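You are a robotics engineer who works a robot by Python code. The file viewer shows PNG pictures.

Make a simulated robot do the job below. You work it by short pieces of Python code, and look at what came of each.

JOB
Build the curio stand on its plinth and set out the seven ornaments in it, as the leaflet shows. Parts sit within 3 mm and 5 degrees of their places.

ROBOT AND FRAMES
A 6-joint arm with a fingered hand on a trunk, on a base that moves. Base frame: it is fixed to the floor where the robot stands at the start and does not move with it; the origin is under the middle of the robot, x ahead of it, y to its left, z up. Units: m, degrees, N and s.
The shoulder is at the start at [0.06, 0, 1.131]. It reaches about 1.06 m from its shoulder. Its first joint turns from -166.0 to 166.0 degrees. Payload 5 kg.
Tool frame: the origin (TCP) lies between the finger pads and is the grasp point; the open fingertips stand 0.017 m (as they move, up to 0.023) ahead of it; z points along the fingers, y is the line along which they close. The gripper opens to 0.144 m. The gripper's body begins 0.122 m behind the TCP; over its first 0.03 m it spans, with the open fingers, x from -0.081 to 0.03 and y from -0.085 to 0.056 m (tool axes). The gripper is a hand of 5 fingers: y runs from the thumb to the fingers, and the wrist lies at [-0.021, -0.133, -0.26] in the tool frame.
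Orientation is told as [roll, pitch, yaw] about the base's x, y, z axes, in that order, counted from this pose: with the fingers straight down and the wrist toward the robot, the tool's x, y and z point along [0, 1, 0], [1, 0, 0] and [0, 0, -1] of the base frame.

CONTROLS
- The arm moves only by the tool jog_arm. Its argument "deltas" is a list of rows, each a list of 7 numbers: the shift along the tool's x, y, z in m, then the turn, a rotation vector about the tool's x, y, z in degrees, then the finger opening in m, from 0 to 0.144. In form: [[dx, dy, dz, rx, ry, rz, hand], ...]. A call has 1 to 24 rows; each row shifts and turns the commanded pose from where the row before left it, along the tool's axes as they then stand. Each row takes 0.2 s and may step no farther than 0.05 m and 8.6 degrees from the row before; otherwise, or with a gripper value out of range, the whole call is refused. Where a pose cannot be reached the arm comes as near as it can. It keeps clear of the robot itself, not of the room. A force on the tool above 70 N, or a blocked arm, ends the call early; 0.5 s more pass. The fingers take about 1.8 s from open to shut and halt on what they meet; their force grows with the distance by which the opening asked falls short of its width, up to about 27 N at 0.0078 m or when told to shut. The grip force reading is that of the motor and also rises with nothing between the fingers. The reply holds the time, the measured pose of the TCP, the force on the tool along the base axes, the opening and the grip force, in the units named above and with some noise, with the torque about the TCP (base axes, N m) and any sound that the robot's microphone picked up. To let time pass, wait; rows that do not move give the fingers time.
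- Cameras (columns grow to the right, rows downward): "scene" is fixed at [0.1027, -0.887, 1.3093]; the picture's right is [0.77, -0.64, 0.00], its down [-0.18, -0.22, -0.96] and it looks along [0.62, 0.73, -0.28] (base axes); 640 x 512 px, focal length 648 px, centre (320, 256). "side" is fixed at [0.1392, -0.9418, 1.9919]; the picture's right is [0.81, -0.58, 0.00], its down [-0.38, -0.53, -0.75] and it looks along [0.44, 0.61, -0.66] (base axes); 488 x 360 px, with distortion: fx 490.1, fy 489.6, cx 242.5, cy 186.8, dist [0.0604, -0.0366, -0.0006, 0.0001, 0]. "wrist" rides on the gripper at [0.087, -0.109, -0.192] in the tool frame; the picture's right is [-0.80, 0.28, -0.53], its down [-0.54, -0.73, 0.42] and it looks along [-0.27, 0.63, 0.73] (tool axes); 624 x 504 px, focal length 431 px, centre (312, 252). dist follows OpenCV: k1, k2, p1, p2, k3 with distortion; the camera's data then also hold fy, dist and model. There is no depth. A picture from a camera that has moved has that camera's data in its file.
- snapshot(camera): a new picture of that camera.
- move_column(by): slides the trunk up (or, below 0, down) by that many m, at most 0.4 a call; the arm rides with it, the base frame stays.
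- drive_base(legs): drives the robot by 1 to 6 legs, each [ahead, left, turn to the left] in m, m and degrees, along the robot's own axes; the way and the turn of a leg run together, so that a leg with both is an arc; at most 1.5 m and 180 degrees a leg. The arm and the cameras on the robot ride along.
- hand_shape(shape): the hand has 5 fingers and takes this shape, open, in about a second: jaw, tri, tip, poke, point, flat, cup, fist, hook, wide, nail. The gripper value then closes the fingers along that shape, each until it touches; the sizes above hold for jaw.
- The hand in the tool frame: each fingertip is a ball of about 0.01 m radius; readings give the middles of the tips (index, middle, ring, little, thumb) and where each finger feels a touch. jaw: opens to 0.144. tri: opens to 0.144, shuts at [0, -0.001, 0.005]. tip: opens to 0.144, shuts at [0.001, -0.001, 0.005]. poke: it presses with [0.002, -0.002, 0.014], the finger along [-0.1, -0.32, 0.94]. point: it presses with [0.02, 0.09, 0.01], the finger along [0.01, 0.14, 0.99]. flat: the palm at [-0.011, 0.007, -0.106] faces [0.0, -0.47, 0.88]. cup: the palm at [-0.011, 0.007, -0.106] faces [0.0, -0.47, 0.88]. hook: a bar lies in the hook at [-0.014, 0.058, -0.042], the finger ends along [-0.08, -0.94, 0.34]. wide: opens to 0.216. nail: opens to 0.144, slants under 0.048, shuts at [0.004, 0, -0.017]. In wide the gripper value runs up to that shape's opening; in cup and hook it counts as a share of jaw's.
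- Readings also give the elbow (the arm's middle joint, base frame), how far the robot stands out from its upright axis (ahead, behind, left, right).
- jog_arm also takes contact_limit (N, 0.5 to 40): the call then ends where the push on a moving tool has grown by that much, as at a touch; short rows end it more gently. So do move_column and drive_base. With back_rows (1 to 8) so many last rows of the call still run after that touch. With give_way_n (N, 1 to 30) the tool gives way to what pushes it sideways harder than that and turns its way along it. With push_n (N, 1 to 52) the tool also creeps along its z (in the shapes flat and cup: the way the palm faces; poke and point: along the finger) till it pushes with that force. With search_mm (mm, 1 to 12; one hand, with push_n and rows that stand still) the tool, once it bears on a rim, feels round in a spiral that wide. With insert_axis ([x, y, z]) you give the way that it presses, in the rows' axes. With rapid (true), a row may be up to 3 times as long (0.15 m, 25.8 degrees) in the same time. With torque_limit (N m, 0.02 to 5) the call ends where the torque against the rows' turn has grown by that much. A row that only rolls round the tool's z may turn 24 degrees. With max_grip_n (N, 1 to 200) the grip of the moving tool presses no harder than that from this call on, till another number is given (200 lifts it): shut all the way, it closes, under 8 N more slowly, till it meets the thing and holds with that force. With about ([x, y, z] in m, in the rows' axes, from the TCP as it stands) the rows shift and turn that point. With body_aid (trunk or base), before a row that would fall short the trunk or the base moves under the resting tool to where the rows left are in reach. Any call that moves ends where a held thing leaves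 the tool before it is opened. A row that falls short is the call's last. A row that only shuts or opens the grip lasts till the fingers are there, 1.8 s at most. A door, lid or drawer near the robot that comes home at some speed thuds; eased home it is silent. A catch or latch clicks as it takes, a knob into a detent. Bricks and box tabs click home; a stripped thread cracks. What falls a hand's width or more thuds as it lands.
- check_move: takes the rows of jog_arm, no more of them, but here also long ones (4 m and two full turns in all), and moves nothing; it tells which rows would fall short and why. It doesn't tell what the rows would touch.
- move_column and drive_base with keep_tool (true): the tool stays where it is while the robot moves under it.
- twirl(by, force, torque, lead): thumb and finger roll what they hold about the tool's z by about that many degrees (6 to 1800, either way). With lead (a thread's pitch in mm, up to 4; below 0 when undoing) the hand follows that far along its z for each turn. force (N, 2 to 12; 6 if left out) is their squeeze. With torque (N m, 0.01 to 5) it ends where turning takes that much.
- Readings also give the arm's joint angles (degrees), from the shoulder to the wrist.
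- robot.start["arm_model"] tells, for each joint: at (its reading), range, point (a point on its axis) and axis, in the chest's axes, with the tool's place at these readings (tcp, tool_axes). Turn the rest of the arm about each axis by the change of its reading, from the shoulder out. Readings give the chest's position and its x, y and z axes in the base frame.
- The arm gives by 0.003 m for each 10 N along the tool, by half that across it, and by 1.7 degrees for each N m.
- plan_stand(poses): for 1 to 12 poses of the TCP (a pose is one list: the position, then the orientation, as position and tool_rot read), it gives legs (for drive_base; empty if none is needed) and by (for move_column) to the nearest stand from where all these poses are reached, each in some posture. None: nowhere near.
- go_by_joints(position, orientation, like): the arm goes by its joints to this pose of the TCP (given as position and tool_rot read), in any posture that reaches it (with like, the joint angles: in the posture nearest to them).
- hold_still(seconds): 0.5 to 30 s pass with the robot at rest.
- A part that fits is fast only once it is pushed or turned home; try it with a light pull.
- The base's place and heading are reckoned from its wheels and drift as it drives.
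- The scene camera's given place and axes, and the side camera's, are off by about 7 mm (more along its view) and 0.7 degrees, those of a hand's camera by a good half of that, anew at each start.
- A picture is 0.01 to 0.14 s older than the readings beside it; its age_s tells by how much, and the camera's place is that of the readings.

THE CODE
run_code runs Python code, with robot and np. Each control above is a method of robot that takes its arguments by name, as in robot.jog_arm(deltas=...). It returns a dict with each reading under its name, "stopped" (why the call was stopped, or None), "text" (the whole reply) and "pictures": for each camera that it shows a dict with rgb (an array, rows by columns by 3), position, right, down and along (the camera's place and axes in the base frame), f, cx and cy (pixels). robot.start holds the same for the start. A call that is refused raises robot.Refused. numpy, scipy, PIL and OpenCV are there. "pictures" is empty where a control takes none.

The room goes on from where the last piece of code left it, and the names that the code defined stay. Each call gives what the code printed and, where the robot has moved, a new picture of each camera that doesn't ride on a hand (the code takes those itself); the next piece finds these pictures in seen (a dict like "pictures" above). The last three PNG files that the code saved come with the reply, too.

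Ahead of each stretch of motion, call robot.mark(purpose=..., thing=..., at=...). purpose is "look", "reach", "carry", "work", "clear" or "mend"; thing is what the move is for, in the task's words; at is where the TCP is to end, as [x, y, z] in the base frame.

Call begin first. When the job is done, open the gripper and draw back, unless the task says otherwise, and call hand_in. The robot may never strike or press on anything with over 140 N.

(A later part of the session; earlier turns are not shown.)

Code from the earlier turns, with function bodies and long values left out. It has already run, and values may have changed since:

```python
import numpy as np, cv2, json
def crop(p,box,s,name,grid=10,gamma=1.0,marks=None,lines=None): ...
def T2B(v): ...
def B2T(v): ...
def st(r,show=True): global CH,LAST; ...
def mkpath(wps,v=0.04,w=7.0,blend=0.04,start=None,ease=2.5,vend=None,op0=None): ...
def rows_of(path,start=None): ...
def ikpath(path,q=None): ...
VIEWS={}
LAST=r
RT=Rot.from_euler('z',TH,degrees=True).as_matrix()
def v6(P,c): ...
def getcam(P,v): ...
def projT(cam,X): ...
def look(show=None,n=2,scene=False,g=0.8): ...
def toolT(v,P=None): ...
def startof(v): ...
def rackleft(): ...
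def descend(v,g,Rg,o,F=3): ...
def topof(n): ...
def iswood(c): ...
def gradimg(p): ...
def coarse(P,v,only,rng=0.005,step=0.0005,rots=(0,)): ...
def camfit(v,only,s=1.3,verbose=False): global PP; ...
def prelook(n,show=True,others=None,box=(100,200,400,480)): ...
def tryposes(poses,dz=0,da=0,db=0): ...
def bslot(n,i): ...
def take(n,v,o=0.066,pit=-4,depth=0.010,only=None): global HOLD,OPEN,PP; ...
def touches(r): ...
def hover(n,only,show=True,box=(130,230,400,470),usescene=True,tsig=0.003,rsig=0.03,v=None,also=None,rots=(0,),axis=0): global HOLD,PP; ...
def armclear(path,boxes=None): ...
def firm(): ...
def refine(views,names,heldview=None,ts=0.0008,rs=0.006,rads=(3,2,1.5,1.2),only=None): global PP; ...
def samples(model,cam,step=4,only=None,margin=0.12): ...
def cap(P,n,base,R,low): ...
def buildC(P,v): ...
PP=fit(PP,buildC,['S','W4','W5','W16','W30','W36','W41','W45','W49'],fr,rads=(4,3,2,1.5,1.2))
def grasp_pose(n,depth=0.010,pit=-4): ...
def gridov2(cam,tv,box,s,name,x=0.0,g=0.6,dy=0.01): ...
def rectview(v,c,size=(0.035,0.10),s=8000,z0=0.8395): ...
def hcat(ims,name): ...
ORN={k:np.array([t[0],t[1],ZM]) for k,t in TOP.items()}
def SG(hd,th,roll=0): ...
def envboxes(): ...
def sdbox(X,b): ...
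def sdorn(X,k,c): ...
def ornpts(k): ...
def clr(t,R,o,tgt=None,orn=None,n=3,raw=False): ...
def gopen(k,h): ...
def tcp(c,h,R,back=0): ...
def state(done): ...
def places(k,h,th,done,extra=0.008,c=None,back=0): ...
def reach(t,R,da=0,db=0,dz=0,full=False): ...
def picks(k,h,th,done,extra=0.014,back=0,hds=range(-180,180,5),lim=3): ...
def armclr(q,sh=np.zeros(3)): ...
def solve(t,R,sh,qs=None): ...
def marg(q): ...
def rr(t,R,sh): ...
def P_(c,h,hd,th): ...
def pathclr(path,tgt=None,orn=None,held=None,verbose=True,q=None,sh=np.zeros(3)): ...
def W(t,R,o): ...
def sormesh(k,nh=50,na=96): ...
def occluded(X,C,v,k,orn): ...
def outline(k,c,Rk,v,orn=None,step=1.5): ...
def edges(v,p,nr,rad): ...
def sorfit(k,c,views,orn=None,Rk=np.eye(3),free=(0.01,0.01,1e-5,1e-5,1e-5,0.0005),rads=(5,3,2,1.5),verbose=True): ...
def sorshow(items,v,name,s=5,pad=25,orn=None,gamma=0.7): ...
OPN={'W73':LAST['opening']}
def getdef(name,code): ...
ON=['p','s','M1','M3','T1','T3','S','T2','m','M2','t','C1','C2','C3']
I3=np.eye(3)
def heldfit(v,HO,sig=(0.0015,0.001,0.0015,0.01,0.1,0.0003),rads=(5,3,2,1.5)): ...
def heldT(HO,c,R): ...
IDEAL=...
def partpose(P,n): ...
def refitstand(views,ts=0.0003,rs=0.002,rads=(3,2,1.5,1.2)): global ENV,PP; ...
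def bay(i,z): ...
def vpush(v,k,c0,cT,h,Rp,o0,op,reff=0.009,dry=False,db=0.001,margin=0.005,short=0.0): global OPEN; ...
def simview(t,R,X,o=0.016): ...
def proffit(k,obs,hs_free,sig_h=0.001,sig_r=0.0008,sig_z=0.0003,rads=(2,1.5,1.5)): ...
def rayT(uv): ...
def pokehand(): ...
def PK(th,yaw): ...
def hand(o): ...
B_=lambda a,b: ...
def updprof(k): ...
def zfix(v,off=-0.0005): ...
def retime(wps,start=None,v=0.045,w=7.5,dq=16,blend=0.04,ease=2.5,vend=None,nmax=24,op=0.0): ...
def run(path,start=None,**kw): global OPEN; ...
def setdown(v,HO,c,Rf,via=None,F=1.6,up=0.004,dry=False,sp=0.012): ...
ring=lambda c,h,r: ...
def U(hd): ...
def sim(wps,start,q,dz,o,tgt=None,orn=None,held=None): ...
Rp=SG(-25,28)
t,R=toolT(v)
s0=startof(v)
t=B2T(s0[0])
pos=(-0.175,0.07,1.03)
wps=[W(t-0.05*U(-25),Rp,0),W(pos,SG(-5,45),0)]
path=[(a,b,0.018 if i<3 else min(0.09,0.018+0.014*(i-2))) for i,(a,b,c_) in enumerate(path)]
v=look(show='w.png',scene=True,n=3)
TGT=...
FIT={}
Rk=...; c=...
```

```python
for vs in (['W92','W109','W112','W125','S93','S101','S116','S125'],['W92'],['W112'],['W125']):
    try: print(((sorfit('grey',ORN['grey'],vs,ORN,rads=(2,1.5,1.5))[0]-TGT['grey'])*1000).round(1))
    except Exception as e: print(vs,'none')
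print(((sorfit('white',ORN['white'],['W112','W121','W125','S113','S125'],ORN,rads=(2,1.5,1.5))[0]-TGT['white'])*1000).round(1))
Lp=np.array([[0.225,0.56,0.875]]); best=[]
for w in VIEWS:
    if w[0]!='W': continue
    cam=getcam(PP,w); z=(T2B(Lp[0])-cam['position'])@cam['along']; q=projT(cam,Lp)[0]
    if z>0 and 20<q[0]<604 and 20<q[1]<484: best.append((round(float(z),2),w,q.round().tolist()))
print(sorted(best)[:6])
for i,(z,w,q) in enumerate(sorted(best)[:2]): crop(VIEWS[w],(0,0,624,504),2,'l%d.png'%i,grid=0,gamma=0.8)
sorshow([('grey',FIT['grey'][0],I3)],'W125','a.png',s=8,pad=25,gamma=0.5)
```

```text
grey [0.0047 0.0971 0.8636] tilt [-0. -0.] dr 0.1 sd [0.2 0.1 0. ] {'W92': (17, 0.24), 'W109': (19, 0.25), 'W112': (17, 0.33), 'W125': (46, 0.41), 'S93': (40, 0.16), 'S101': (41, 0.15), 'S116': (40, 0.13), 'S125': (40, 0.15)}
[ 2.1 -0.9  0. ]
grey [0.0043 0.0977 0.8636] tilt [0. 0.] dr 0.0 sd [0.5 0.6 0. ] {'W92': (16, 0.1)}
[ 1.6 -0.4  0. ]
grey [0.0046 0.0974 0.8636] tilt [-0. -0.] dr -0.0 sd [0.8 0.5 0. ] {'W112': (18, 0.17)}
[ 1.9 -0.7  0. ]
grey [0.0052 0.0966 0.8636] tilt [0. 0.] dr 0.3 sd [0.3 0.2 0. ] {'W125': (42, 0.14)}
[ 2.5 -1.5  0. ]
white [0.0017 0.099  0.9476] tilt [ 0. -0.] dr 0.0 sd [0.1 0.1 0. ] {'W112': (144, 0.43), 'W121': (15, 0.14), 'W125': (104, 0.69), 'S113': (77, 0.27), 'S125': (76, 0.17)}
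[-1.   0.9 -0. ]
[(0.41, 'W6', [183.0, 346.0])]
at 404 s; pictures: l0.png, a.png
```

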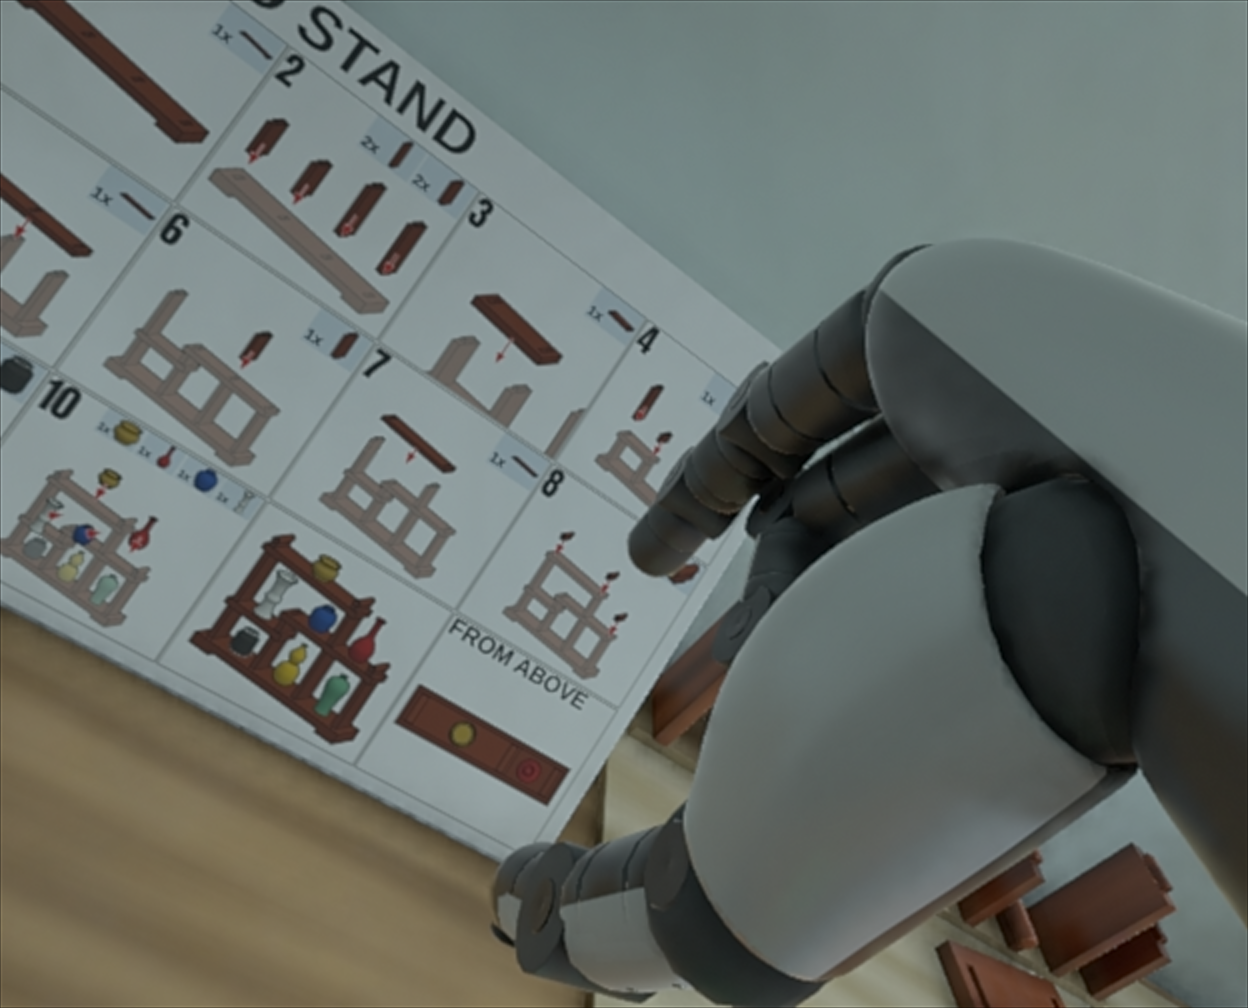

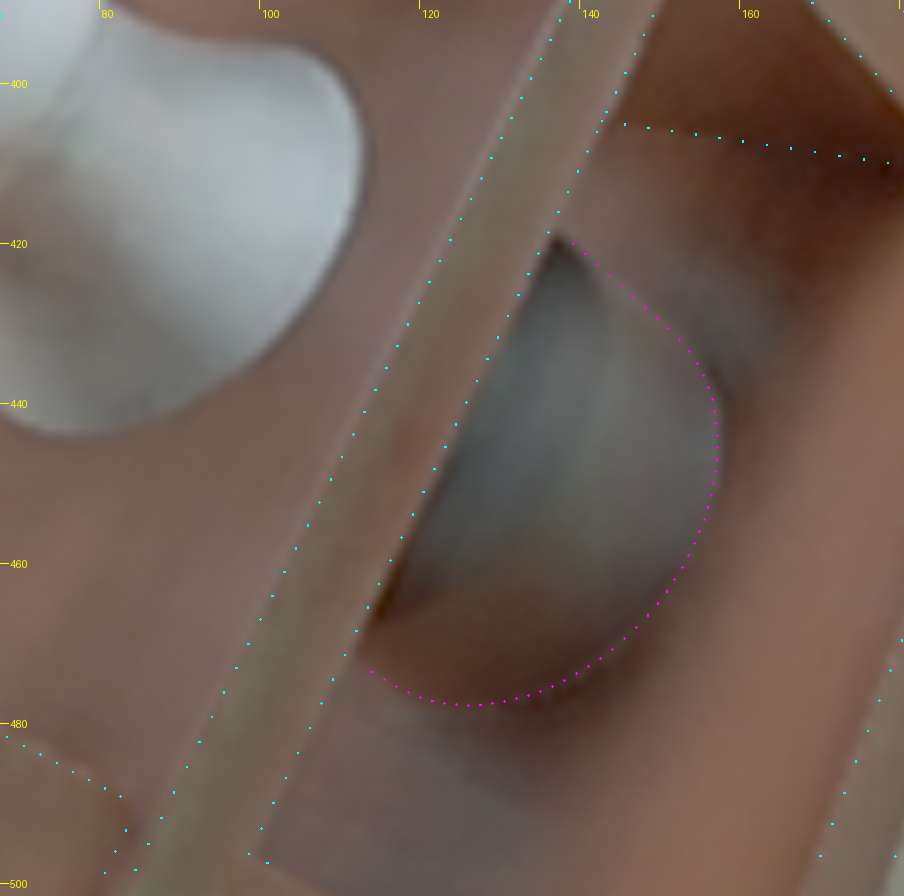

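Request:
hand_in()

```text
Handed in.
```

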